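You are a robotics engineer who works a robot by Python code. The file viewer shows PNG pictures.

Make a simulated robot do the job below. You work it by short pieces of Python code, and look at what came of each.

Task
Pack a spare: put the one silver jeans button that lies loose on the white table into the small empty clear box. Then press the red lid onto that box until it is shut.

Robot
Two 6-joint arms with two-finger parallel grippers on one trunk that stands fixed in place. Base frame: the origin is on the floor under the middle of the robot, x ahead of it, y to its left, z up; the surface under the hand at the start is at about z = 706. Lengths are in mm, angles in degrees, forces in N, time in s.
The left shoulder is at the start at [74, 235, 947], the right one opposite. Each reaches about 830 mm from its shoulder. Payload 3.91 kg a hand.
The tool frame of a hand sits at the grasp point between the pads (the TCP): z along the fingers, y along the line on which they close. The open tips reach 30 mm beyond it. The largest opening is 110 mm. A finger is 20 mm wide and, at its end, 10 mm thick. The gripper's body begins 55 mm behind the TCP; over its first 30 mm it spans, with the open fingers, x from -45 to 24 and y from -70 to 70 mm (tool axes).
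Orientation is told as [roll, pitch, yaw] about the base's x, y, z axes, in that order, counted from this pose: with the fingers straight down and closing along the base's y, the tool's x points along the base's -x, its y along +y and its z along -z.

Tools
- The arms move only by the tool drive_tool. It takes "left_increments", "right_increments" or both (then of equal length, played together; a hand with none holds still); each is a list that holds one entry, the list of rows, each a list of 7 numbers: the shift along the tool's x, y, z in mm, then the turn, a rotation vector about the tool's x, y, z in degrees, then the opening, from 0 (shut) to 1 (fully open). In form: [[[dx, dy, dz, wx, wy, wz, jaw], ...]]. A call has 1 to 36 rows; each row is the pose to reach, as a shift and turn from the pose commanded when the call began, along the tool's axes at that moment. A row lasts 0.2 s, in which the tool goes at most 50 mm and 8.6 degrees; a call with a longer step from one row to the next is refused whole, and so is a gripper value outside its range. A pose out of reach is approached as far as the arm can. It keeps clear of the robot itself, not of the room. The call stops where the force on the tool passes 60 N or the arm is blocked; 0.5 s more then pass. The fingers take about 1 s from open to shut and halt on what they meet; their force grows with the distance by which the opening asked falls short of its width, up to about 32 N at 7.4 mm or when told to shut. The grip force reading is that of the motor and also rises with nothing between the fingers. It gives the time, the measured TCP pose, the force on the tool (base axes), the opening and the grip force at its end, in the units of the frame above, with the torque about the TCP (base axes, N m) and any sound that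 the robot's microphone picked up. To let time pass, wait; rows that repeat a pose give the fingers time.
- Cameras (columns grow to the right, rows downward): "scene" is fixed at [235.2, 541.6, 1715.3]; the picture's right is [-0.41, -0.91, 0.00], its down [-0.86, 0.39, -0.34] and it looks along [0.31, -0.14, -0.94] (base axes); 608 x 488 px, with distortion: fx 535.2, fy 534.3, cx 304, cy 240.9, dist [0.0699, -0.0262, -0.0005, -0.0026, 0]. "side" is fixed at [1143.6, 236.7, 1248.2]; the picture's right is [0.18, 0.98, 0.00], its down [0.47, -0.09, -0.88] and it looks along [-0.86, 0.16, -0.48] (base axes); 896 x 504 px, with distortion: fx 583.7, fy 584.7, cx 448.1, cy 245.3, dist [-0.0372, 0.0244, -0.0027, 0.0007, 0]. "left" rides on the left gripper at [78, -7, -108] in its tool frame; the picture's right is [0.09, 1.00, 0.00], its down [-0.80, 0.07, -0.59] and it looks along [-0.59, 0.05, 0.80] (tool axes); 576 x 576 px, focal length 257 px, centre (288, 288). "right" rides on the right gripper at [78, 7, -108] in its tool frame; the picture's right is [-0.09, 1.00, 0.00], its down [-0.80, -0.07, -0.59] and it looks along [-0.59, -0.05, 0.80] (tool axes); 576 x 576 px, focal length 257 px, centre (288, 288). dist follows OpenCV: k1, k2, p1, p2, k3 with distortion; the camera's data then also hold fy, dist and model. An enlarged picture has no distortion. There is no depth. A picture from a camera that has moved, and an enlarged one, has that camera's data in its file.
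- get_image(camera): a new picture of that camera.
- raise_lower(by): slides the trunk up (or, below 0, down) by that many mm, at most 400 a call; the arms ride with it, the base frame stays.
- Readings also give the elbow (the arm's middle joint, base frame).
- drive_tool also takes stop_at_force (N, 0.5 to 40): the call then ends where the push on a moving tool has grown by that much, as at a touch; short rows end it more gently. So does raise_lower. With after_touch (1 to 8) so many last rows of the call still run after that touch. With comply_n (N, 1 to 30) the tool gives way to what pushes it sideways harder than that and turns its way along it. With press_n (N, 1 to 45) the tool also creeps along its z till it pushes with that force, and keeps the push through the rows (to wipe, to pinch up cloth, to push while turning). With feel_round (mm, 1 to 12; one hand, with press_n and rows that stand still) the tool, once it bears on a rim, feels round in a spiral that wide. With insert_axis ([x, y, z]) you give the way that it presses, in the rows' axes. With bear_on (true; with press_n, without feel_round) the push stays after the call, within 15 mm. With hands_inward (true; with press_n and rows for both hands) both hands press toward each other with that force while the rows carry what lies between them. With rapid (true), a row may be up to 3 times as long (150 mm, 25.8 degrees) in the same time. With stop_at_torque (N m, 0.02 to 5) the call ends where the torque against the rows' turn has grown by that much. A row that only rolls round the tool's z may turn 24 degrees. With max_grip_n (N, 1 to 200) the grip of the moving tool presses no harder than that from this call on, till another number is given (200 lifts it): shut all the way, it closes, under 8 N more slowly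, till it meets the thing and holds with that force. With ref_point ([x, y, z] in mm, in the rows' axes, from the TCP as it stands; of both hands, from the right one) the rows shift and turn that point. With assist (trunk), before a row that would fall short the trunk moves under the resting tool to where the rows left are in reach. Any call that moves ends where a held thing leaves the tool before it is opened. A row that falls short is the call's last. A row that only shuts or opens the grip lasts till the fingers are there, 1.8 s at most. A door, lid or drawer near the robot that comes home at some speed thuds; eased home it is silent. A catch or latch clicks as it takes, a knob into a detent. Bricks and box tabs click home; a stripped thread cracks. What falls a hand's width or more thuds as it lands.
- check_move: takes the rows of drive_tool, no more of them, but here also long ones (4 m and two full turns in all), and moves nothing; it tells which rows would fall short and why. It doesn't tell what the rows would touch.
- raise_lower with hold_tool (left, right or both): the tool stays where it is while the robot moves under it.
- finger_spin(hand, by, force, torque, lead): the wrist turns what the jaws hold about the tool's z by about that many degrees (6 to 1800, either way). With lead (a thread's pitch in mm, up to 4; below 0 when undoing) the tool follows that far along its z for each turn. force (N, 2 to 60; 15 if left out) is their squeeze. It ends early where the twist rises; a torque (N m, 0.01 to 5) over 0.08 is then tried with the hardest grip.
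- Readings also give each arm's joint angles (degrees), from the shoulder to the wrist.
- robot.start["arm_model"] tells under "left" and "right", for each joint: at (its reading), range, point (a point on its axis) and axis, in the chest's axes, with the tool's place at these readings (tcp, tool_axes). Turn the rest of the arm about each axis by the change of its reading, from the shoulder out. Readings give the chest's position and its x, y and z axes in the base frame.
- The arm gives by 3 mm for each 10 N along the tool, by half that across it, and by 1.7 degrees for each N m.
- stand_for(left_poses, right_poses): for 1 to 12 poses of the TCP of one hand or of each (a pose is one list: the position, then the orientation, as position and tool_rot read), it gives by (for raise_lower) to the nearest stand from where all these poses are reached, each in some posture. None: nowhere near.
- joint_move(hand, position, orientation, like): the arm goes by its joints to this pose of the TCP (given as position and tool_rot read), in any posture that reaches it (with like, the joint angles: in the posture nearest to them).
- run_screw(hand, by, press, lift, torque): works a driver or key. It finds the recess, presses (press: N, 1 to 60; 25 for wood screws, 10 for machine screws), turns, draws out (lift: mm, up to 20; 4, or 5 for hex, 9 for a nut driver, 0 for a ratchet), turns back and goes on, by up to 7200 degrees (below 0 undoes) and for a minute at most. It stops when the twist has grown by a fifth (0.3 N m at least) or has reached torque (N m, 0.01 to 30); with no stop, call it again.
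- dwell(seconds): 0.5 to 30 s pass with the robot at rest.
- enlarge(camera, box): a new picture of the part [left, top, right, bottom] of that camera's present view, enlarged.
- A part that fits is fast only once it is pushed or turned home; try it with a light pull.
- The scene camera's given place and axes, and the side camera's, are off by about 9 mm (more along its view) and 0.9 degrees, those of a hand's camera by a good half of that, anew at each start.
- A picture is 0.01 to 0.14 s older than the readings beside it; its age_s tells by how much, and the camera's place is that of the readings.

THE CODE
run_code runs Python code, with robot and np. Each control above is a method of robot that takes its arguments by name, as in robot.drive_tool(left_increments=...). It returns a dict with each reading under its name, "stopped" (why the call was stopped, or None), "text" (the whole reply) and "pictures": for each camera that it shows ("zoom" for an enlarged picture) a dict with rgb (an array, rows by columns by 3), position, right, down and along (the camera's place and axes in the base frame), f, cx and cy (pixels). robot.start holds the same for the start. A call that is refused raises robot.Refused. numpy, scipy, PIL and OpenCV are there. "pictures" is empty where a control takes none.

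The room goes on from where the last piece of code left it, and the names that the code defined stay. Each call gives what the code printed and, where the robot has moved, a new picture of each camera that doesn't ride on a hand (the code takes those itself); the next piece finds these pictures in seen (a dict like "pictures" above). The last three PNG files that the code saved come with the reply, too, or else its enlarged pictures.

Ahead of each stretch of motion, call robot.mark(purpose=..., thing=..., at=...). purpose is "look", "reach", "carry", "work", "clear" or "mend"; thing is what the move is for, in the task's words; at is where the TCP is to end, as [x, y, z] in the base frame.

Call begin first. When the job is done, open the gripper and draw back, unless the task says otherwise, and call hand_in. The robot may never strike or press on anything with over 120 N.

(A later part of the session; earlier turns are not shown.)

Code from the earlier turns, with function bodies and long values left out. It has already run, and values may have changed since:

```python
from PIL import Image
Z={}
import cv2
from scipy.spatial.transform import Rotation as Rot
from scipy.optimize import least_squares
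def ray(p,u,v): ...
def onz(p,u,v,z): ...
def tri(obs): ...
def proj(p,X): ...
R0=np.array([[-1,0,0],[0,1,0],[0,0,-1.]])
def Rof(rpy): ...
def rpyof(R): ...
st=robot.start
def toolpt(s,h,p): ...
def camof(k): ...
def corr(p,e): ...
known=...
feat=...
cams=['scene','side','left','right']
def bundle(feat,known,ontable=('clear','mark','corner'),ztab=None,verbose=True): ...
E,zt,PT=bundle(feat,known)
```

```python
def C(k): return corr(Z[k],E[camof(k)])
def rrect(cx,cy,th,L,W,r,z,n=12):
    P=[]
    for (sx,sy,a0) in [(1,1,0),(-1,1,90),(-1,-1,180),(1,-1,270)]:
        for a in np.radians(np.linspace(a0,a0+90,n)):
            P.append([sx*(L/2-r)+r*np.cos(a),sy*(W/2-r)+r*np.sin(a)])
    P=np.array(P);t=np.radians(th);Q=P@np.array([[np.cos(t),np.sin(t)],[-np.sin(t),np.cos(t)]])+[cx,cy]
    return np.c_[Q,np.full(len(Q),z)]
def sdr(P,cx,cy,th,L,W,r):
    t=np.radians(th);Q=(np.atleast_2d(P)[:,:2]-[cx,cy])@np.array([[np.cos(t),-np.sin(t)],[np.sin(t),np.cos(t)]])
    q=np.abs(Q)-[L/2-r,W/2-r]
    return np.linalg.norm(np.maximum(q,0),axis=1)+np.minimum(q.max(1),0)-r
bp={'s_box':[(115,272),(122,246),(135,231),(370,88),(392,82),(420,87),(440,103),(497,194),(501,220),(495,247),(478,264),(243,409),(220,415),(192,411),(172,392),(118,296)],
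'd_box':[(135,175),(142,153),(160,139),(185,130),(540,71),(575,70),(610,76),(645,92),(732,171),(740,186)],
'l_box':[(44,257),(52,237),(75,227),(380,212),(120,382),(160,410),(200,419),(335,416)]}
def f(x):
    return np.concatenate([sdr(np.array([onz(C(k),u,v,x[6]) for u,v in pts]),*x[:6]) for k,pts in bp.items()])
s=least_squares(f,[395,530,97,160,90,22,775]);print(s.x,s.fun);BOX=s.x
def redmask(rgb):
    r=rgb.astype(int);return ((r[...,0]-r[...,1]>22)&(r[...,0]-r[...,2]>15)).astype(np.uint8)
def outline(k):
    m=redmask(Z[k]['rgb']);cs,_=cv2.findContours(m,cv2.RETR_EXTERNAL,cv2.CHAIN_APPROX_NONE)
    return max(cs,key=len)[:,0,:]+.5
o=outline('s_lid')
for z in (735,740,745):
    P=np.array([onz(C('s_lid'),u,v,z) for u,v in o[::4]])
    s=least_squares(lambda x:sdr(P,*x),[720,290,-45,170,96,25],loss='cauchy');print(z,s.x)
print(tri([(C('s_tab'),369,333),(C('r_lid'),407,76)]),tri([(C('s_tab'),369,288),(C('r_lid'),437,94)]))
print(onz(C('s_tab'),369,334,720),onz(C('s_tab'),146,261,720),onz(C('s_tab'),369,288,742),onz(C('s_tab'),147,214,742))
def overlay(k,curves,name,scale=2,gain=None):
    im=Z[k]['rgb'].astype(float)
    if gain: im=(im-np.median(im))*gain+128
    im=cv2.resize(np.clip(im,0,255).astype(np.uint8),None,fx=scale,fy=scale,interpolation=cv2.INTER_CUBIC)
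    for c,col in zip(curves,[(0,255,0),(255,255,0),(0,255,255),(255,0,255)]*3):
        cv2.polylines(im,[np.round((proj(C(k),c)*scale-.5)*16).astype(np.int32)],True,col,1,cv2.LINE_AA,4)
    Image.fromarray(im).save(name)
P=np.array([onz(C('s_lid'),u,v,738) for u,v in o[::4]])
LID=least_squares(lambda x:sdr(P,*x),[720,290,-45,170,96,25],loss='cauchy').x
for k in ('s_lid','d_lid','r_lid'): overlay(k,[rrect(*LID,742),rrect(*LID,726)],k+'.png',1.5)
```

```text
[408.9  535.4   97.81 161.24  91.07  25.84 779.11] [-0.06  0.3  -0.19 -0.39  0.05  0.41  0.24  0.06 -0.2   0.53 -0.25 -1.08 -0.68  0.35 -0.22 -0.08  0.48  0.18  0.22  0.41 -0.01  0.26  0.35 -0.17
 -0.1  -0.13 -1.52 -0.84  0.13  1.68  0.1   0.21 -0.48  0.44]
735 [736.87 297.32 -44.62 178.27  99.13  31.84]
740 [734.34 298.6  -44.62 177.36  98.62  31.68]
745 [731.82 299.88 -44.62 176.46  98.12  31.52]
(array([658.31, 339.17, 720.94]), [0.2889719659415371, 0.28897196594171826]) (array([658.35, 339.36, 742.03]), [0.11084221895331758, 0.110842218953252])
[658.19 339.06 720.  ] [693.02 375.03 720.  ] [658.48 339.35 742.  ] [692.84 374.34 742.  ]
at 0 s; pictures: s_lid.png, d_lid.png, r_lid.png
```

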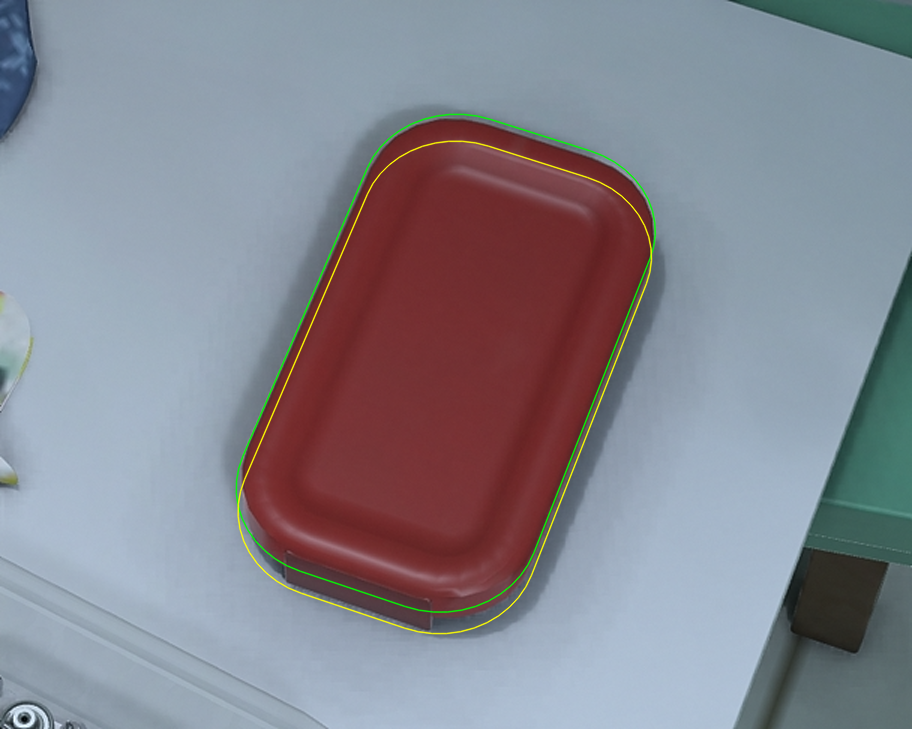

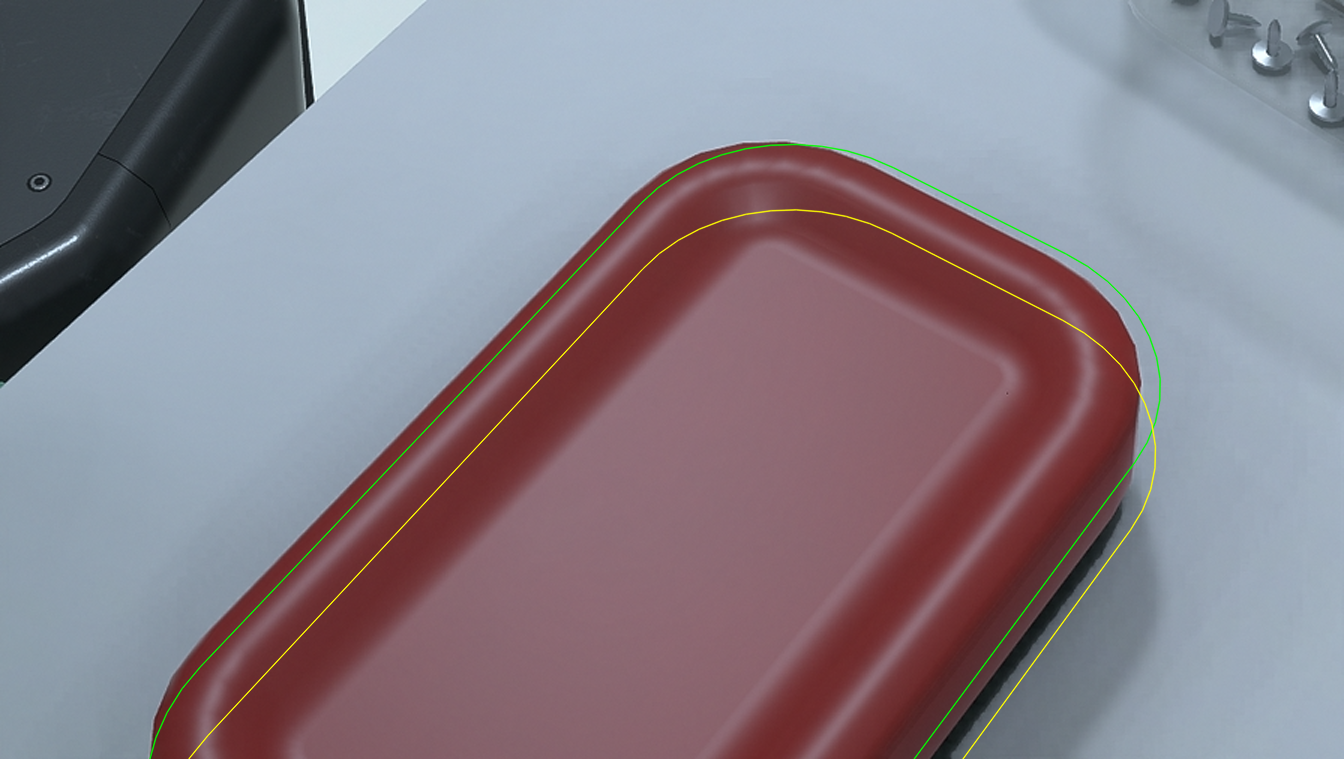

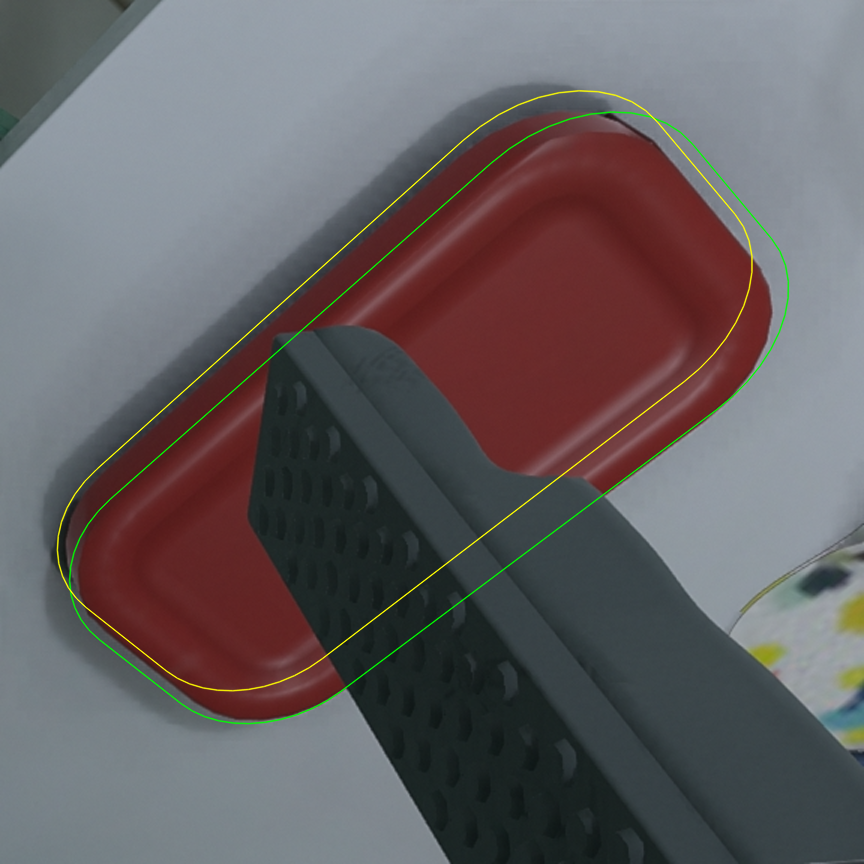

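```python
a=onz(C('s_btn'),376,339,720);b=onz(C('s_btn'),62,224,720);d=(b-a)/np.linalg.norm(b-a)
print('packet edge',np.degrees(np.arctan2(d[1],d[0])),np.cross(d,PT['btop']-a)[2])
print('btn dia',np.linalg.norm(onz(C('s_btn'),263.5,249,722)-onz(C('s_btn'),326,249,722)), onz(C('s_btn'),295,249,722.5))
for pose in ([377,701,751,0,0,-43],[409,535,756,0,0,-43],[735.5,298.5,755,0,0,-44.6],[735.5,298.5,830,0,0,-44.6],[409,535,795,0,0,-82.2]):
    print(pose,robot.stand_for(left_poses=[pose])['text'])
from scipy.interpolate import BSpline
S=robot.start
def cur(h='left'): return np.array(S[h+'_position'],float),Rof(S[h+'_tool_rot'])
def row(p0,Ra,p,R,j): return [float(v) for v in np.r_[Ra.T@(np.array(p)-p0),np.degrees(Rot.from_matrix(Ra.T@R).as_rotvec()),j]]
p0,Ra=cur()
print(robot.check_move(left_increments=[[row(p0,Ra,p[:3],Rof(p[3:]),1) for p in ([377,701,790,0,0,-43],[377,701,751,0,0,-43],[390,620,850,0,0,-43],[409,535,756,0,0,-43],[409,535,850,0,0,-43],[735.5,298.5,820,0,0,-44.6],[735.5,298.5,755,0,0,-44.6],[720,310,850,0,0,-44.6],[409,535,850,0,0,-82.2],[409,535,795,0,0,-82.2])]])['text'])
```

```text
packet edge 47.127427369621046 -15.341631329113133
btn dia 18.221545619005358 [377.36 701.   722.5 ]
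[377, 701, 751, 0, 0, -43] by: 0.0
[409, 535, 756, 0, 0, -43] by: 0.0
[735.5, 298.5, 755, 0, 0, -44.6] by: None
[735.5, 298.5, 830, 0, 0, -44.6] by: None
[409, 535, 795, 0, 0, -82.2] by: 0.0
left hand would fall short: row 1, 2, 3, 4, 5, 6, 7, 8, 9 (row 1: the arm can't take that pose from this posture; short by 185.0 mm and 35.0 degrees; another posture of the arm reaches the last pose; with assist the robot looks for a place from which the rows are in reach)
at 0 s; pictures: scene, side
```

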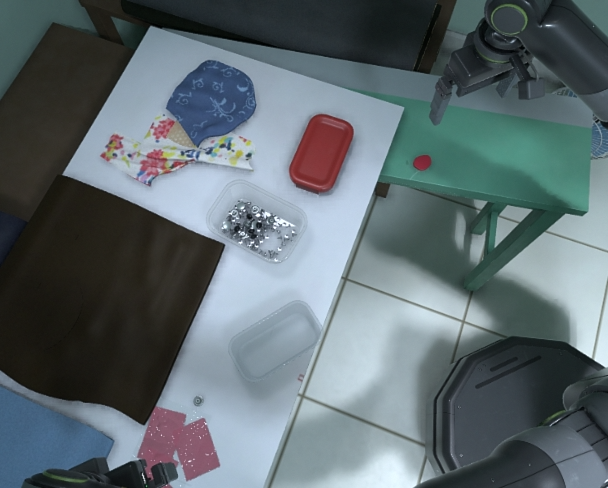

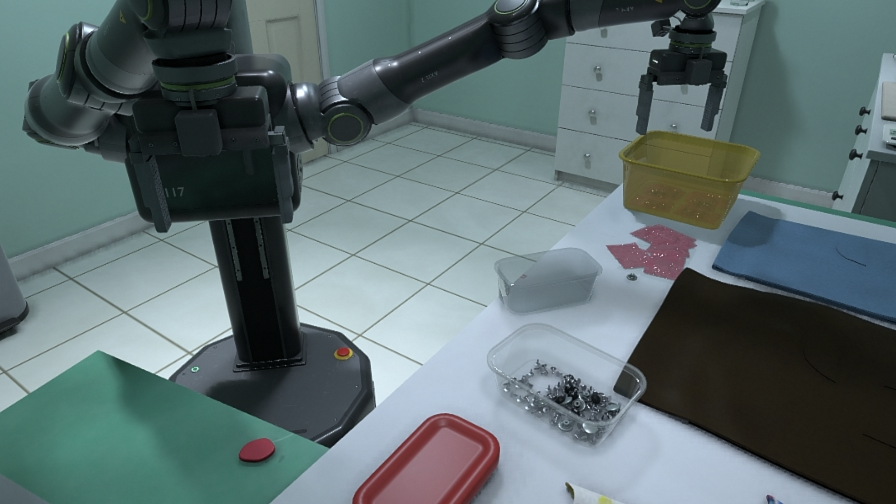

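```python
AM=robot.start['arm_model']
CH=np.array(S['chest position']);CA=np.array(S['chest axes']).T
def fk(q,h='left',dz=0,pts=False):
    m=AM[h];R=np.eye(3);t=np.zeros(3);P=[]
    for i in range(7):
        p=np.array(m['point'][i]);P.append(R@p+t)
        ax=np.array(m['axis'][i])
        if not ax.any():continue
        Ri=Rot.from_rotvec(ax/np.linalg.norm(ax)*np.radians(q[i]-m['at'][i])).as_matrix()
        t=t+R@(p-Ri@p);R=R@Ri
    o=CH+[0,0,dz]
    out=(o+CA@(R@np.array(m['tcp'])+t),CA@R@np.array(m['tool_axes']).T)
    return out+(np.array([o+CA@p for p in P]),) if pts else out
print(fk(S['left_joint angles']),fk(S['right_joint angles'],'right'))
IDX=[0,1,3,4,5,6]
def ik(p,R,q0,h='left',dz=0,bounded=True):
    rg=np.array(AM[h]['range'])[IDX]
    def full(x):q=np.zeros(7);q[IDX]=x;return q
    def f(x):
        a,B=fk(full(x),h,dz);return np.r_[a-p,3*np.degrees(Rot.from_matrix(B@R.T).as_rotvec())]
    x0=np.array(q0,float)[IDX]
    s=least_squares(f,np.clip(x0,rg[:,0]+.01,rg[:,1]-.01),bounds=(rg[:,0],rg[:,1]),max_nfev=60) if bounded else least_squares(f,x0,max_nfev=60)
    return full(s.x),np.linalg.norm(s.fun)
def allik(p,R,h='left',dz=0,n=25):
    rg=np.array(AM[h]['range']);rs=np.random.RandomState(0);out=[];best=1e9
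    for i in range(n):
        q,e=ik(np.array(p,float),R,rg[:,0]+rs.rand(7)*(rg[:,1]-rg[:,0]),h,dz);best=min(best,e)
        if e<.5 and not any(np.abs(q-o).max()<3 for o in out):out.append(q)
    return out,best
for pose in ([377,701,751,0,0,-43],[377,701,751,0,0,0],[409,535,756,0,0,-43],[735.5,298.5,755,0,0,-44.6],[409,535,795,0,0,-82.2],[409,535,795,0,0,97.8]):
    o,b=allik(pose[:3],Rof(pose[3:]));print(pose,round(b,1))
    for q in o:print('   ',q,fk(q,pts=True)[2][3])
q=S['left_joint angles']
for s_ in np.linspace(0,1,8):
    q,e=ik(p0+(np.array([377,701,751])-p0)*s_,Rof([0,0,-43*s_]),q,bounded=False);print(q,round(e,2))
```

```text
(array([274.1 , 785.78, 973.45]), array([[-1., -0.,  0.],
       [-0.,  1.,  0.],
       [-0.,  0., -1.]])) (array([ 587.88,  109.91, 1013.08]), array([[-1., -0.,  0.],
       [-0.,  1.,  0.],
       [-0.,  0., -1.]]))
[377, 701, 751, 0, 0, -43] 0.0
    [  5.37  86.35   0.    68.81 -95.23  93.56 117.12] [111.47 583.78 924.82]
    [  5.37  86.36   0.    68.82  84.79 -93.55 -62.86] [111.46 583.78 924.89]
    [-57.61 127.79   0.    64.95 -27.06  56.11  96.1 ] [ 193.49  529.94 1087.93]
    [-57.61 127.8    0.    64.94 152.96 -56.11 -83.91] [ 193.57  529.9  1087.96]
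[377, 701, 751, 0, 0, 0] 0.0
    [  5.38  86.36   0.    68.81  84.78 -93.56 -19.87] [111.49 583.78 924.85]
    [-57.63 127.81   0.    64.92 152.98 -56.11 -40.92] [ 193.61  529.88 1087.94]
[409, 535, 756, 0, 0, -43] 0.0
    [  9.84  80.58   0.   100.33 -97.36 101.03 149.83] [126.58 578.95 893.04]
    [   9.84   80.6     0.    100.35   82.66 -101.01  -30.15] [126.57 578.96 893.13]
    [-40.03 133.14   0.    97.53 -47.42  46.13 132.32] [ 192.47  502.48 1137.24]
    [-40.03 133.17   0.    97.52 132.61 -46.12 -47.69] [ 192.56  502.39 1137.31]
[735.5, 298.5, 755, 0, 0, -44.6] 0.5
    [ 84.    19.81   0.     7.08  14.84 -92.29 -49.62] [445.78 267.83 952.16]
[409, 535, 795, 0, 0, -82.2] 0.0
    [ 12.92  84.64   0.   100.05 -92.71 103.2  111.32] [129.58 581.6  919.69]
    [  12.93   84.65    0.    100.07   87.31 -103.19  -68.66] [129.56 581.61 919.79]
    [-30.58 129.25   0.    97.65 -52.24  55.59  96.41] [ 163.24  513.16 1138.78]
    [-30.58 129.27   0.    97.64 127.79 -55.58 -83.6 ] [ 163.31  513.07 1138.87]
[409, 535, 795, 0, 0, 97.8] 0.0
    [ 12.91  84.65   0.   100.04 -92.71 103.19 -68.7 ] [129.55 581.61 919.75]
    [-30.58 129.24   0.    97.63 -52.25  55.6  -83.6 ] [ 163.2   513.2  1138.74]
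    [  12.92   84.67    0.    100.06   87.31 -103.17  111.32] [129.53 581.62 919.85]
    [-30.58 129.26   0.    97.63 127.78 -55.59  96.39] [ 163.28  513.11 1138.83]
[-29.54 119.67   0.    29.34 -49.31  99.69 123.2 ] 0.0
[-12.33 113.21   0.    42.4  -65.11  98.56 127.53] 0.0
[ -3.02 107.34   0.    49.52 -74.72  99.38 128.12] 2.0
[ -8.96 107.31   0.    54.64 -70.69  93.55 125.77] 3.05
[-14.07 107.29   0.    60.05 -68.    87.03 123.41] 1.07
[ -3.57  98.8    0.    64.53 -80.55  90.65 123.23] 0.0
[  1.72  92.31   0.    67.17 -88.51  92.44 120.72] 0.0
[  5.37  86.35   0.    68.81 -95.23  93.56 117.12] 0.0
at 0 s; pictures: none, as the robot has not moved
```

```python
def Rl(yaw,lean): return Rof([0,-lean,yaw])
for lean in (0,6,10,14,18):
  for z in (738,790,830):
    R=Rl(-44.6,lean);g=np.array([735.5,298.5,z-15.]);p=g-30*R[:,2]
    q,e=ik(p-[3,4,0],R,[60,30,0,30,-140,92,140])
    print(lean,z,p,q,round(e,1),robot.stand_for(left_poses=[list(map(float,np.r_[p,rpyof(R)]))])['text'])
  for z in (765,815):
    R=Rl(-82.2,lean);p=np.array([409,535.4,z])-30*R[:,2]
    print('   box',ik(p,R,[13,84,0,100,-93,103,111]))
for p,y in (([377,701,785],-43),([377,701,835],-43),([390,650,850],-43),([400,590,850],-43),([409,535,845],-43),([409,535,845],-30),([520,450,850],-44),([620,380,840],-44)):
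    print(p,ik(np.array(p),Rl(y,0),[5,86,0,69,-95,93,117]))
```

```text
0 738 [735.5 298.5 753. ] [  78.55   19.65    0.     19.06 -164.     98.51  132.45] 1.6 by: None
0 790 [735.5 298.5 805. ] [  83.02   20.83    0.     18.92 -164.    102.9   132.42] 2.0 by: None
0 830 [735.5 298.5 845. ] [  87.42   21.78    0.     16.57 -164.    104.8   132.02] 3.6 by: None
   box (array([ 12.9 ,  84.67,   0.  ,  99.99, -92.7 , 103.17, 111.24]), np.float64(2.8433811796148756e-13))
   box (array([ 19.03,  87.63,   0.  ,  98.49, -88.75, 108.44, 111.61]), np.float64(1.7616435885234264e-13))
6 738 [733.27 300.7  752.84] [  71.71   21.21    0.     33.34 -158.47  101.99  134.54] 0.0 by: None
6 790 [733.27 300.7  804.84] [  76.39   22.42    0.     32.91 -158.25  106.4   134.85] 0.0 by: None
6 830 [733.27 300.7  844.84] [  81.05   23.28    0.     30.18 -158.49  108.55  134.51] 0.0 by: None
   box (array([ 10.16,  87.31,   0.  ,  96.44, -85.54,  98.27, 107.78]), np.float64(8.95391482201734e-12))
   box (array([ 15.83,  90.54,   0.  ,  94.96, -81.67, 103.36, 108.38]), np.float64(1.474656450358362e-13))
10 738 [731.79 302.16 752.54] [  68.37   22.38    0.     39.71 -154.41  102.23  135.76] 0.0 by: None
10 790 [731.79 302.16 804.54] [  73.03   23.64    0.     39.47 -153.99  106.78  136.4 ] 0.0 by: None
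10 830 [731.79 302.16 844.54] [  77.46   24.52    0.     37.38 -154.05  109.33  136.36] 0.0 by: None
   box (array([  8.53,  88.53,   0.  ,  93.97, -80.99,  95.83, 105.13]), np.float64(1.613412560882917e-12))
   box (array([ 13.8 ,  92.  ,   0.  ,  92.52, -77.12, 100.67, 105.9 ]), np.float64(8.608173286174554e-13))
14 738 [730.33 303.6  752.11] [  65.47   23.57    0.     44.84 -150.36  101.61  136.88] 0.0 by: None
14 790 [730.33 303.6  804.11] [  70.11   24.88    0.     44.77 -149.76  106.26  137.86] 0.0 by: None
14 830 [730.33 303.6  844.11] [  74.42   25.78    0.     43.06 -149.66  109.05  138.1 ] 0.0 by: None
   box (array([  7.17,  89.26,   0.  ,  91.43, -76.69,  94.12, 102.35]), np.float64(1.7545222476277571e-13))
   box (array([ 11.98,  93.01,   0.  ,  90.04, -72.77,  98.67, 103.28]), np.float64(1.827213606799895e-13))
18 738 [728.9  305.01 751.53] [  62.81   24.76    0.     49.15 -146.32  100.35  137.89] 0.0 by: None
18 790 [728.9  305.01 803.53] [  67.43   26.13    0.     49.25 -145.58  105.08  139.22] 0.0 by: None
18 830 [728.9  305.01 843.53] [  71.66   27.05    0.     47.84 -145.33  108.05  139.73] 0.0 by: None
   box (array([  6.16,  89.49,   0.  ,  88.83, -72.71,  93.17,  99.57]), np.float64(1.813820163153192e-13))
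   box (array([ 10.5 ,  93.52,   0.  ,  87.52, -68.72,  97.4 , 100.68]), np.float64(5.378456548798038e-13))
[377, 701, 785] (array([  6.87,  89.58,   0.  ,  68.61, -92.74,  96.08, 117.17]), np.float64(2.851982440986996e-12))
[377, 701, 835] (array([ 11.96,  92.59,   0.  ,  67.11, -91.91, 101.79, 116.6 ]), np.float64(4.2618580506030953e-13))
[390, 650, 850] (array([ 11.03,  95.09,   0.  ,  77.76, -87.07, 101.57, 127.3 ]), np.float64(9.242376779759881e-12))
[400, 590, 850] (array([ 12.51,  94.35,   0.  ,  89.42, -85.44, 102.17, 139.53]), np.float64(2.000552012484853e-12))
[409, 535, 845] (array([ 19.07,  87.58,   0.  ,  98.56, -88.76, 108.49, 150.89]), np.float64(5.791792033345199e-11))
[409, 535, 845] (array([ 19.07,  87.58,   0.  ,  98.55, -88.76, 108.49, 163.89]), np.float64(5.629903341743151e-13))
[520, 450, 850] (array([  37.46,   63.59,    0.  ,   96.95, -106.27,  115.  ,  155.79]), np.float64(43.55479647659344))
[620, 380, 840] (array([  52.57,   40.94,    0.  ,   78.4 , -132.11,  115.  ,  145.99]), np.float64(58.88495109253121))
at 0 s; pictures: scene, side
```

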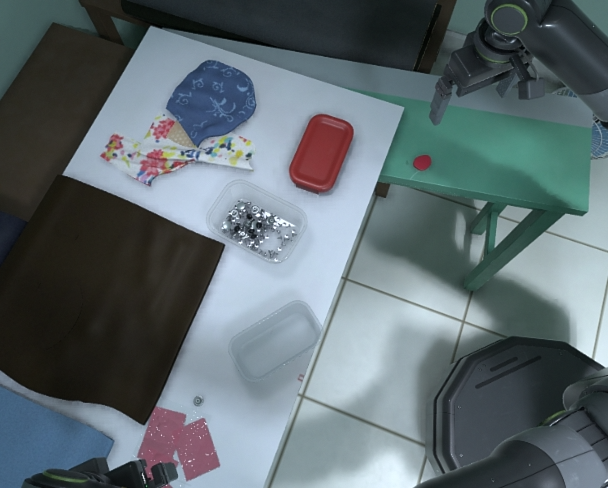

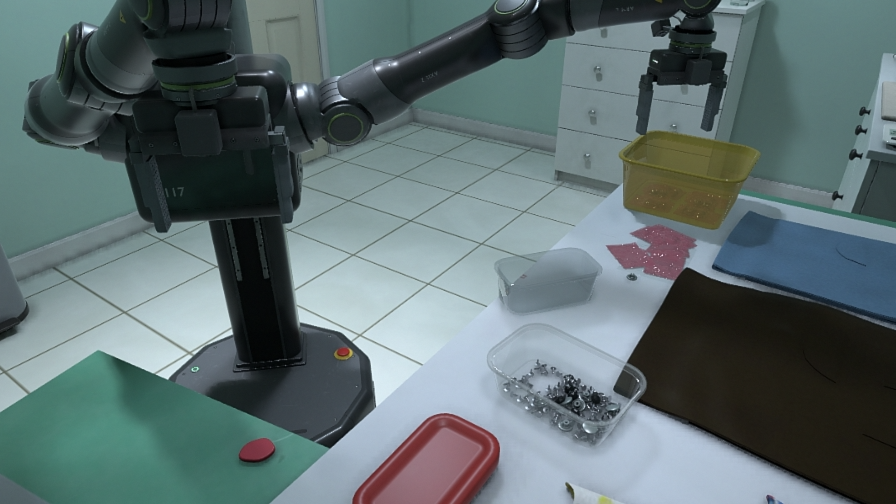

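```python
def sf(p,R,**k): return robot.stand_for(left_poses=[list(map(float,np.r_[p,rpyof(R)]))],**k)['text']
for x in (600,650,680,700,715,725):
    print(x,[sf([x,298.5,755],Rl(-44.6,l)) for l in (0,15,30)])
print('far y', [sf([x,420,755],Rl(-44.6,0)) for x in (660,680,690,700,710)])
for l in (10,20,30,40):
    R=Rl(-44.6,l);p=np.array([735.5,298.5,723])-30*R[:,2]
    R2=R@np.diag([-1,-1,1.])
    print(l,sf(p,R),sf(p,R2),sf(p,R,right_poses=[[450,-250,900,0,0,0]]),sf(p,R,right_poses=[[500,-250,780,0,0,0]]))
```

```text
600 ['by: 200.0', 'by: 100.0', 'by: 0.0']
650 ['by: 100.0', 'by: 0.0', 'by: 0.0']
680 ['by: None', 'by: 0.0', 'by: 0.0']
700 ['by: None', 'by: 0.0', 'by: 0.0']
715 ['by: None', 'by: None', 'by: 0.0']
725 ['by: None', 'by: None', 'by: 0.0']
far y ['by: None', 'by: None', 'by: None', 'by: None', 'by: None']
10 by: None by: None by: None by: None
20 by: None by: None by: None by: None
30 by: 0.0 by: 0.0 by: None by: None
40 by: 0.0 by: 0.0 by: None by: None
at 0 s; pictures: scene, side
```

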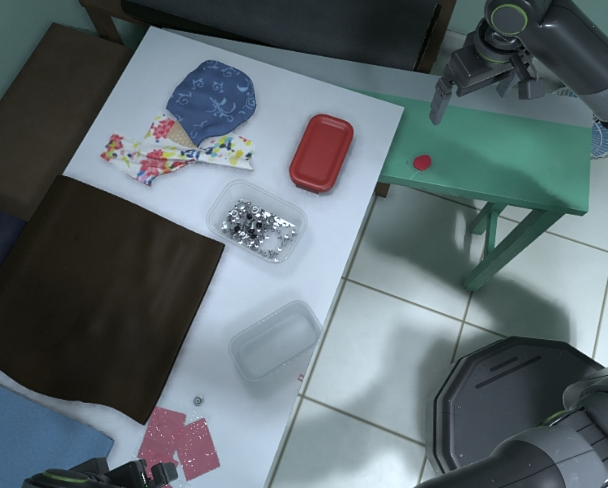

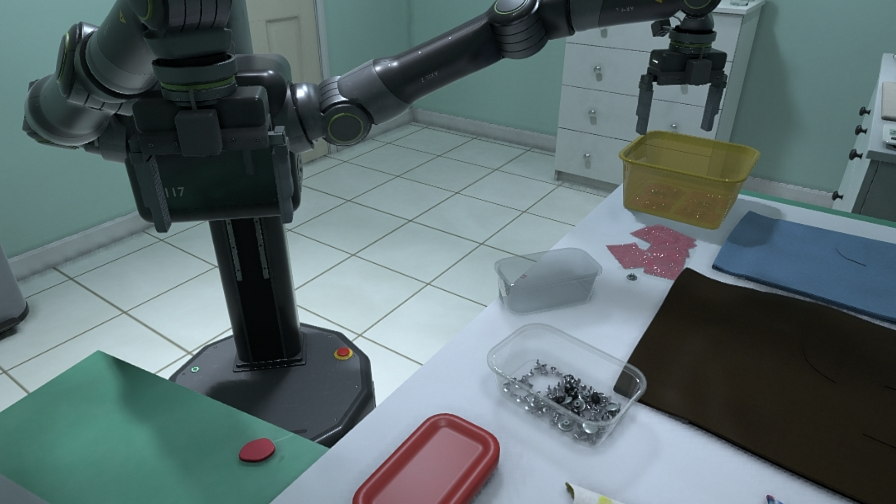

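```python
def chk(poses,h='left'):
    p0,Ra=cur(h)
    return robot.check_move(**{h+'_increments':[[row(p0,Ra,p,R,1) for p,R in poses]]})['text']
for l in (0,8,12,16,22,30):
    R=Rl(-44.6,l);p=np.array([735.5,298.5,723])-30*R[:,2]
    print(l,chk([(p,R)]))
# joint-space line to the elbow-out pregrasp
qa=np.array(S['left_joint angles']);qb,_=ik(np.array([377,701,790.]),Rl(-43,0),[5,86,0,69,-95,93,117])
off=p0-fk(qa)[0]
path=[fk(qa+(qb-qa)*s_) for s_ in np.linspace(0,1,11)[1:]]
path=[(p+off,Rot.from_matrix(R).as_matrix()) for p,R in path]
for p,R in path: print(p,rpyof(R))
print(chk(path))
print(chk([(p0+(np.array([377,701,790])-p0)*s_,Rl(-43*s_,0)) for s_ in np.linspace(0,1,13)[1:]]))
```

```text
0 left hand would fall short: row 1 (row 1: joint 2 at its end (1 is at the shoulder); short by 374.0 mm and 24.0 degrees; another posture of the arm reaches the last pose; with assist the robot looks for a place from which the rows are in reach)
8 left hand would fall short: row 1 (row 1: joint 2 at its end (1 is at the shoulder); short by 353.0 mm and 22.0 degrees; another posture of the arm reaches the last pose; with assist the robot looks for a place from which the rows are in reach)
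12 left hand would fall short: row 1 (row 1: the arm can't take that pose from this posture; short by 637.0 mm and 42.0 degrees; another posture of the arm reaches the last pose; with assist the robot looks for a place from which the rows are in reach)
16 left hand would fall short: row 1 (row 1: the arm can't take that pose from this posture; short by 642.0 mm and 43.0 degrees; another posture of the arm reaches the last pose; with assist the robot looks for a place from which the rows are in reach)
22 left hand would fall short: row 1 (row 1: the arm can't take that pose from this posture; short by 646.0 mm and 46.0 degrees; another posture of the arm reaches the last pose; with assist the robot looks for a place from which the rows are in reach)
30 left hand would fall short: row 1 (row 1: the arm can't take that pose from this posture; short by 648.0 mm and 50.0 degrees; another posture of the arm reaches the last pose; with assist the robot looks for a place from which the rows are in reach)
[276.28 788.55 946.52] [-1.1   0.89 -3.15]
[278.32 785.59 923.03] [-2.22  1.67 -6.67]
[282.98 780.98 900.4 ] [ -3.14   2.17 -10.52]
[290.19 774.76 878.9 ] [ -3.81   2.4  -14.64]
[299.87 766.97 858.78] [ -4.17   2.38 -18.99]
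[311.88 757.63 840.27] [ -4.18   2.14 -23.55]
[326.08 746.76 823.63] [ -3.8    1.73 -28.25]
[342.28 734.37 809.09] [ -2.99   1.19 -33.09]
[360.27 720.45 796.86] [ -1.73   0.6  -38.01]
[379.8  705.02 787.15] [ -0.  -0. -43.]
every row is in reach
left hand would fall short: row 3, 4, 5, 6, 7, 8, 9, 10 (row 3: the arm can't take that pose from this posture; short by 18.0 mm and 3.0 degrees; another posture of the arm reaches the last pose; with assist the robot looks for a place from which the rows are in reach)
at 0 s; pictures: scene, side
```

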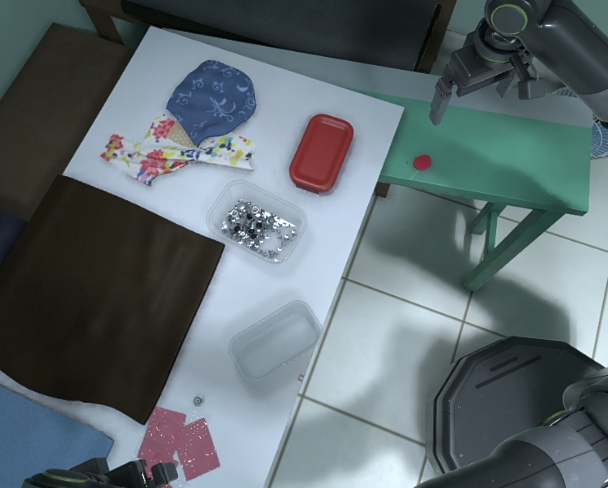

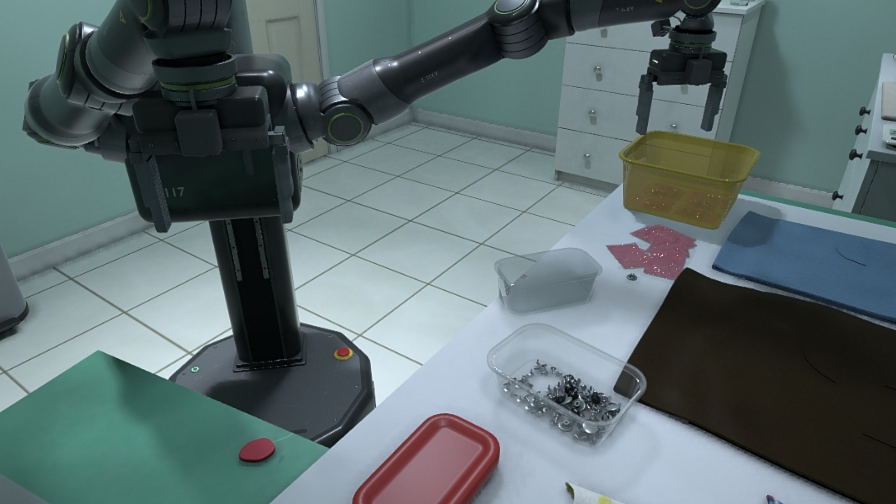

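```python
def jpath(pa,Ra,qa,pb,Rb,qb0,ss):
    qa,_=ik(pa,Ra,qa);qb,e=ik(pb,Rb,qb0)
    out=[]
    for s_ in ss:
        p,R=fk(qa+(qb-qa)*s_);out.append((p,Rot.from_matrix(R).as_matrix()))
    return out
LEAN=10
Rg=Rl(-44.6,LEAN);pg=np.array([735.5,298.5,724])-30*Rg[:,2]
Rb=Rl(-82.2,LEAN);pb=np.array([409,535.4,765])-30*Rb[:,2]
m1=jpath(np.array([409,535,845.]),Rl(-43,0),[19,87,0,98,-88,108,150],pg+[0,0,60],Rg,[73,23,0,39,-154,107,136],np.linspace(0,1,8)[1:])
m2=jpath(pg+[0,0,90],Rg,[73,23,0,39,-154,107,136],pb+[0,0,60],Rb,[13,92,0,92,-77,100,106],np.linspace(0,1,8)[1:])
for p,R in m1+m2:print(p,rpyof(R))
full=path+[(np.array(p),Rl(-43,0)) for p in ([377,701,751],[380,690,835],[400,590,850],[409,535,845],[409,535,756],[409,535,845])]+m1+[(pg,Rg),(pg+[0,0,90],Rg)]+m2+[(pb,Rb)]
print(len(full),chk(full))
print('mid box rim',tri([(corr(st['pictures']['scene'],E['scene']),257,221),(corr(st['pictures']['side'],E['side']),567,372)]))
```

```text
[462.53 550.56 838.26] [  2.73  -7.63 -39.07]
[516.12 552.78 827.65] [  3.19 -13.34 -35.89]
[570.11 537.72 815.37] [  2.13 -16.84 -33.77]
[622.72 503.31 804.98] [  0.49 -18.08 -33.27]
[670.23 450.07 800.02] [ -0.82 -17.22 -34.87]
[707.98 381.22 802.75] [ -1.1  -14.48 -38.73]
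[731.79 302.16 813.54] [ -0.  -10.  -44.6]
[708.79 386.05 821.47] [ -0.69 -15.77 -44.56]
[669.89 460.11 810.33] [  1.14 -19.57 -46.59]
[620.08 517.72 810.35] [  4.36 -20.93 -51.  ]
[565.28 554.49 819.21] [  7.34 -19.76 -57.42]
[510.46 569.03 832.57] [  8.32 -16.64 -65.11]
[458.19 563.04 845.54] [  6.04 -12.83 -73.52]
[408.29 540.56 854.54] [  0.  -10.  -82.2]
33 every row is in reach
mid box rim (array([635.46, 481.23, 769.15]), [1.1786921623588447, 1.1786921623589202])
at 0 s; pictures: scene, side
```

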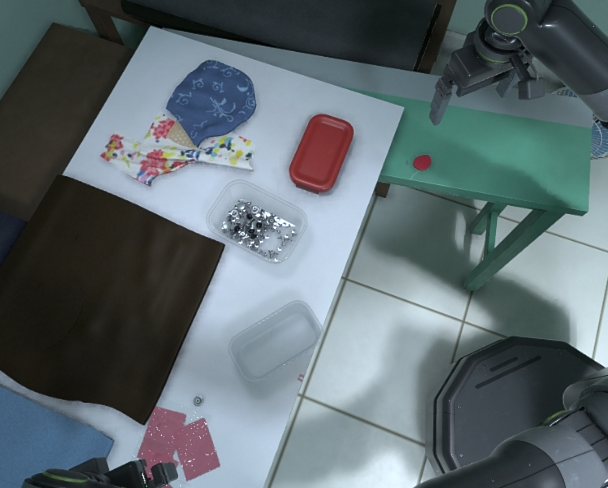

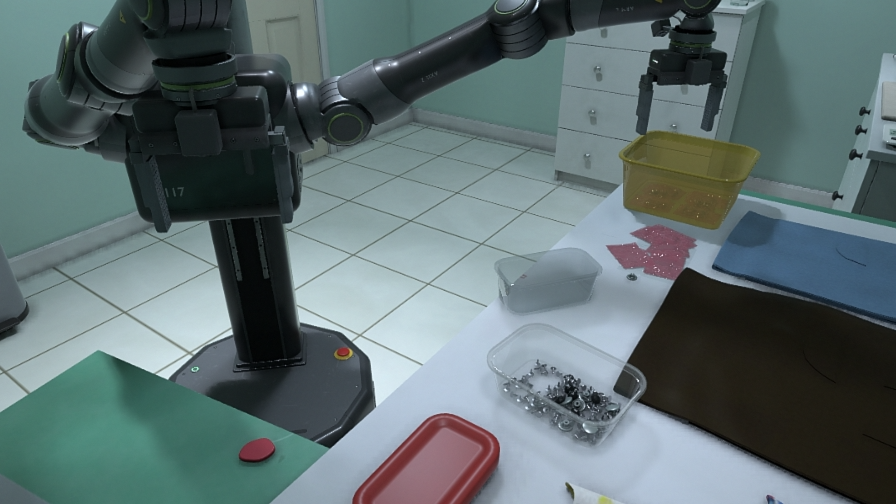

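```python
LOG=[]
def done(r):
    global S
    S=r;LOG.append(r)
    print('\n'.join(l for l in r['text'].split('\n') if not l.startswith(('right_','chest axes','trunk'))))
    return r
robot.mark(purpose='reach',thing='silver jeans button',at=[377.3,701.1,751])
done(robot.joint_move(hand='left',position=[377.3,701.1,810],orientation=[0,0,-43],like=[8,91,0,68,-92,98,117]))
POSE={}
def snap(k,cam,box=None):
    r=robot.get_image(camera=cam) if box is None else robot.enlarge(camera=cam,box=[int(b) for b in box])
    Z[k]=r['pictures'][cam if box is None else 'zoom'];POSE[k]=cur();return Z[k]
snap('l1','left');u=proj(C('l1'),PT['btop'])[0];print(u)
snap('l1_btn','left',[u[0]-48,u[1]-48,u[0]+48,u[1]+48])
print({n:proj(C('l1_btn'),PT[n])[0] for n in ('btop','clear')},{n:2*proj(C('l1'),PT[n])[0] for n in ('p1','p2','p3','p4','mark')})
overlay('l1',[],'a.png',2);overlay('l1_btn',[],'b.png',1)
```

```text
time_s: 2.4
left_position: [377.3, 701.5, 809.3]
left_tool_rot: [-0.2, -0.1, -43.0]
left_force: [0.1, 0.6, 0.3]
left_ft_torque: [0.02, 0.0, 0.01]
left_opening: 109.9
left_finger_force: 0.0
left_joint angles: [5.9, 93.4, 0.0, 69.3, -88.8, 96.5, 117.7]
left_elbow: [109.5, 583.5, 970.4]
chest position: [2.4, 1.9, 946.1]
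[291.47 220.49]
{'btop': array([290.83, 290.99]), 'clear': array([ 47.86, 129.96])} {'p1': array([345.9, 128.7]), 'p2': array([499.46, -68.58]), 'p3': array([866.24,  26.92]), 'p4': array([589.52,  75.87]), 'mark': array([242.16, 594.78])}
at 2 s; pictures: scene, side, a.png, b.png
```

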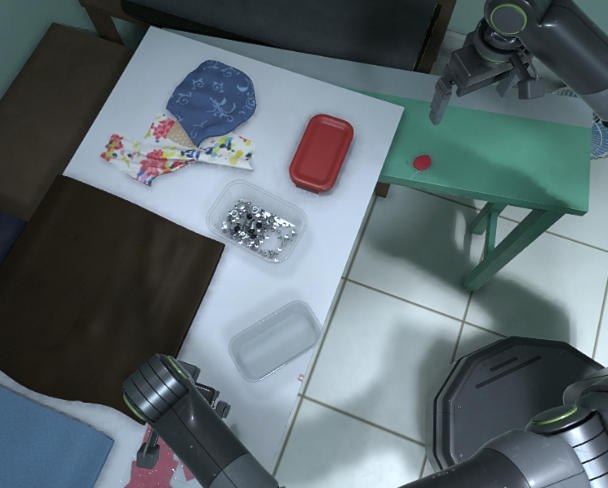

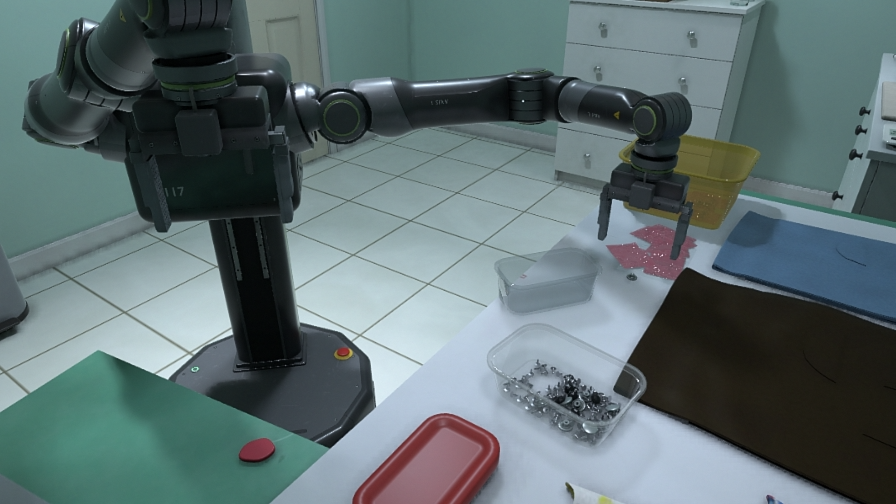

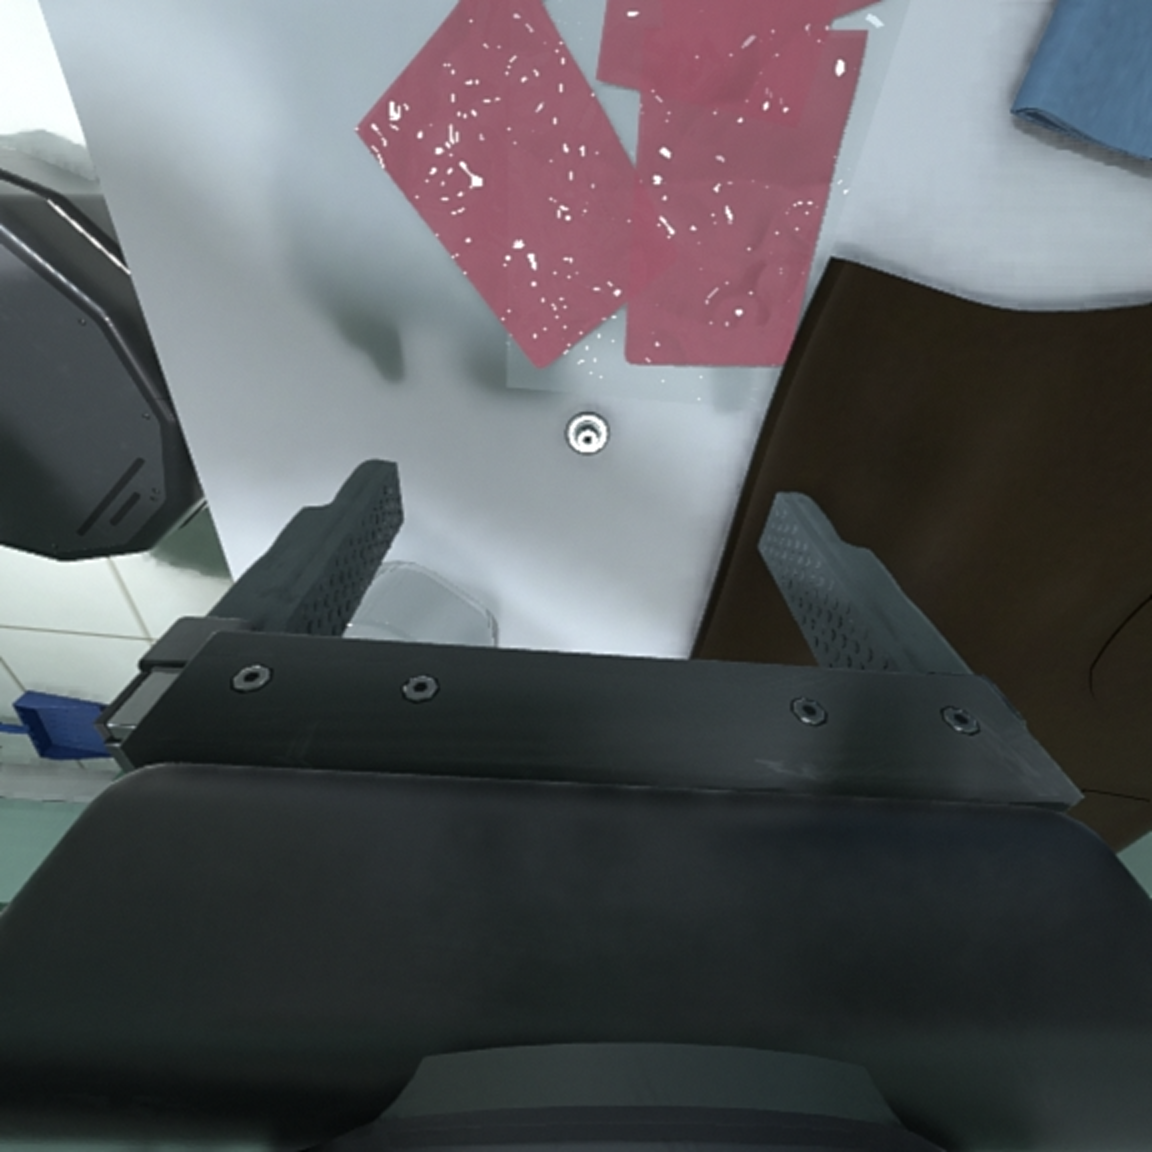

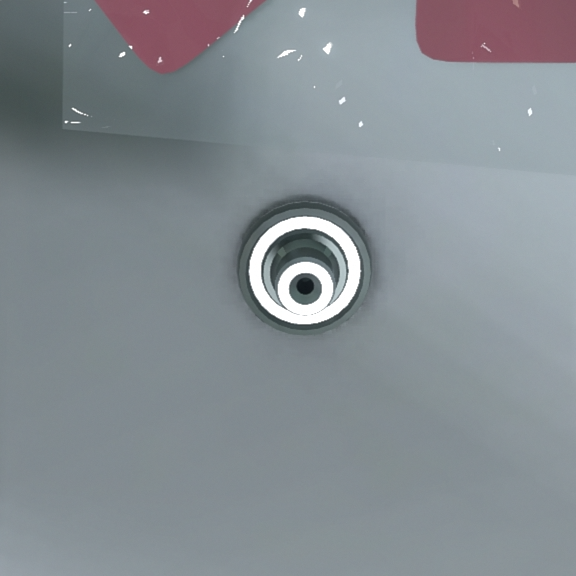

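```python
feat['btop'].append(('l1_btn',305,286));feat['clear'].append(('l1_btn',62,129))
feat['p1'].append(('l1',355.5/2,129/2));feat['p3'].append(('l1',867/2,31/2));feat['p4'].append(('l1',596.5/2,78/2))
E,zt,PT=bundle(feat,known)
snap('d1_lg','side',[580,190,720,290])
for y in (-55,55):
  for x in (-10,10): print(x,y,proj(C('d1_lg'),toolpt(S,'left',[x,y,30]))[0])
snap('l1_f1','left',[160,205,240,285]);snap('l1_f2','left',[350,220,430,300])
```

```text
d_rg [ 0.01 -0.25]
d_rg [ 0.77 -0.16]
d_rg [-0.63  0.07]
d_lg [ 1.26 -0.55]
d_lg [-0.33 -0.24]
d_lg [-1.   -0.91]
s_rg [ 0.71 -0.41]
s_rg [-0.15  0.17]
s_rg [-0.8  -0.29]
left0 [ 1.34 -0.75]
left0 [ 1.55 -0.31]
left0 [-0.63 -0.73]
left0 [-0.71  0.24]
right0 [-0.78 -0.86]
right0 [0.36 0.13]
right0 [-0.09 -0.15]
right0 [-0.46  0.4 ]
btop [378.17 702.18 726.68] [ 0.14  0.18  0.31  0.1   0.2   0.05 -0.37  0.25]
p1 [264.27 703.85 719.69] [-0.11  0.06 -0.    0.2   0.32  0.22 -0.64  0.12]
p2 [265.2  763.41 722.1 ] [ 0.   -0.05 -0.18 -0.04  0.19  0.05]
p3 [335.82 827.5  722.  ] [ 0.08 -0.07 -0.31  0.11 -0.07 -0.04  0.44 -0.05]
p4 [298.77 765.51 720.88] [ 0.03  0.07  0.1   0.06  0.12  0.2  -0.31 -0.02]
clear [345.48 689.23 719.47] [ 0.1  -0.09  0.23  0.2   0.04 -0.08 -0.18 -0.06]
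mark [340.32 520.63 719.23] [-0.5  -0.02 -0.1   0.01 -0.31 -0.08]
corner [771.78  83.85 719.33] [ 0.01 -0.2   0.06 -0.19]
spot [654.99 135.39 707.  ] [ 0.04  0.23  0.04  0.22 -0.07 -0.03]
scr [618.   147.17 705.7 ] [ 0.12 -0.06  0.07 -0.04  0.06  0.05]
tabtop [659.12 339.7  741.91] [0.06 0.13 0.02 0.14]
{'scene': array([-7.5 , -2.13, -0.26,  0.4 , -0.73, -0.22]), 'side': array([ 2.27, -3.  , -4.1 , -0.69,  0.04, -0.35]), 'left': array([-2.4 ,  0.5 ,  3.63, -0.17,  0.06,  0.01]), 'right': array([-3.35, -0.53,  3.03, -0.1 ,  0.06,  0.35])} table 719.3384263777863 [0.87 0.62 0.57 0.83]
-10 -55 [208.85 255.11]
10 -55 [229.  231.4]
-10 55 [543.94 347.76]
10 55 [559.96 321.33]
at 2 s; pictures: 100_zoom.png, 101_zoom.png, 102_zoom.png
```

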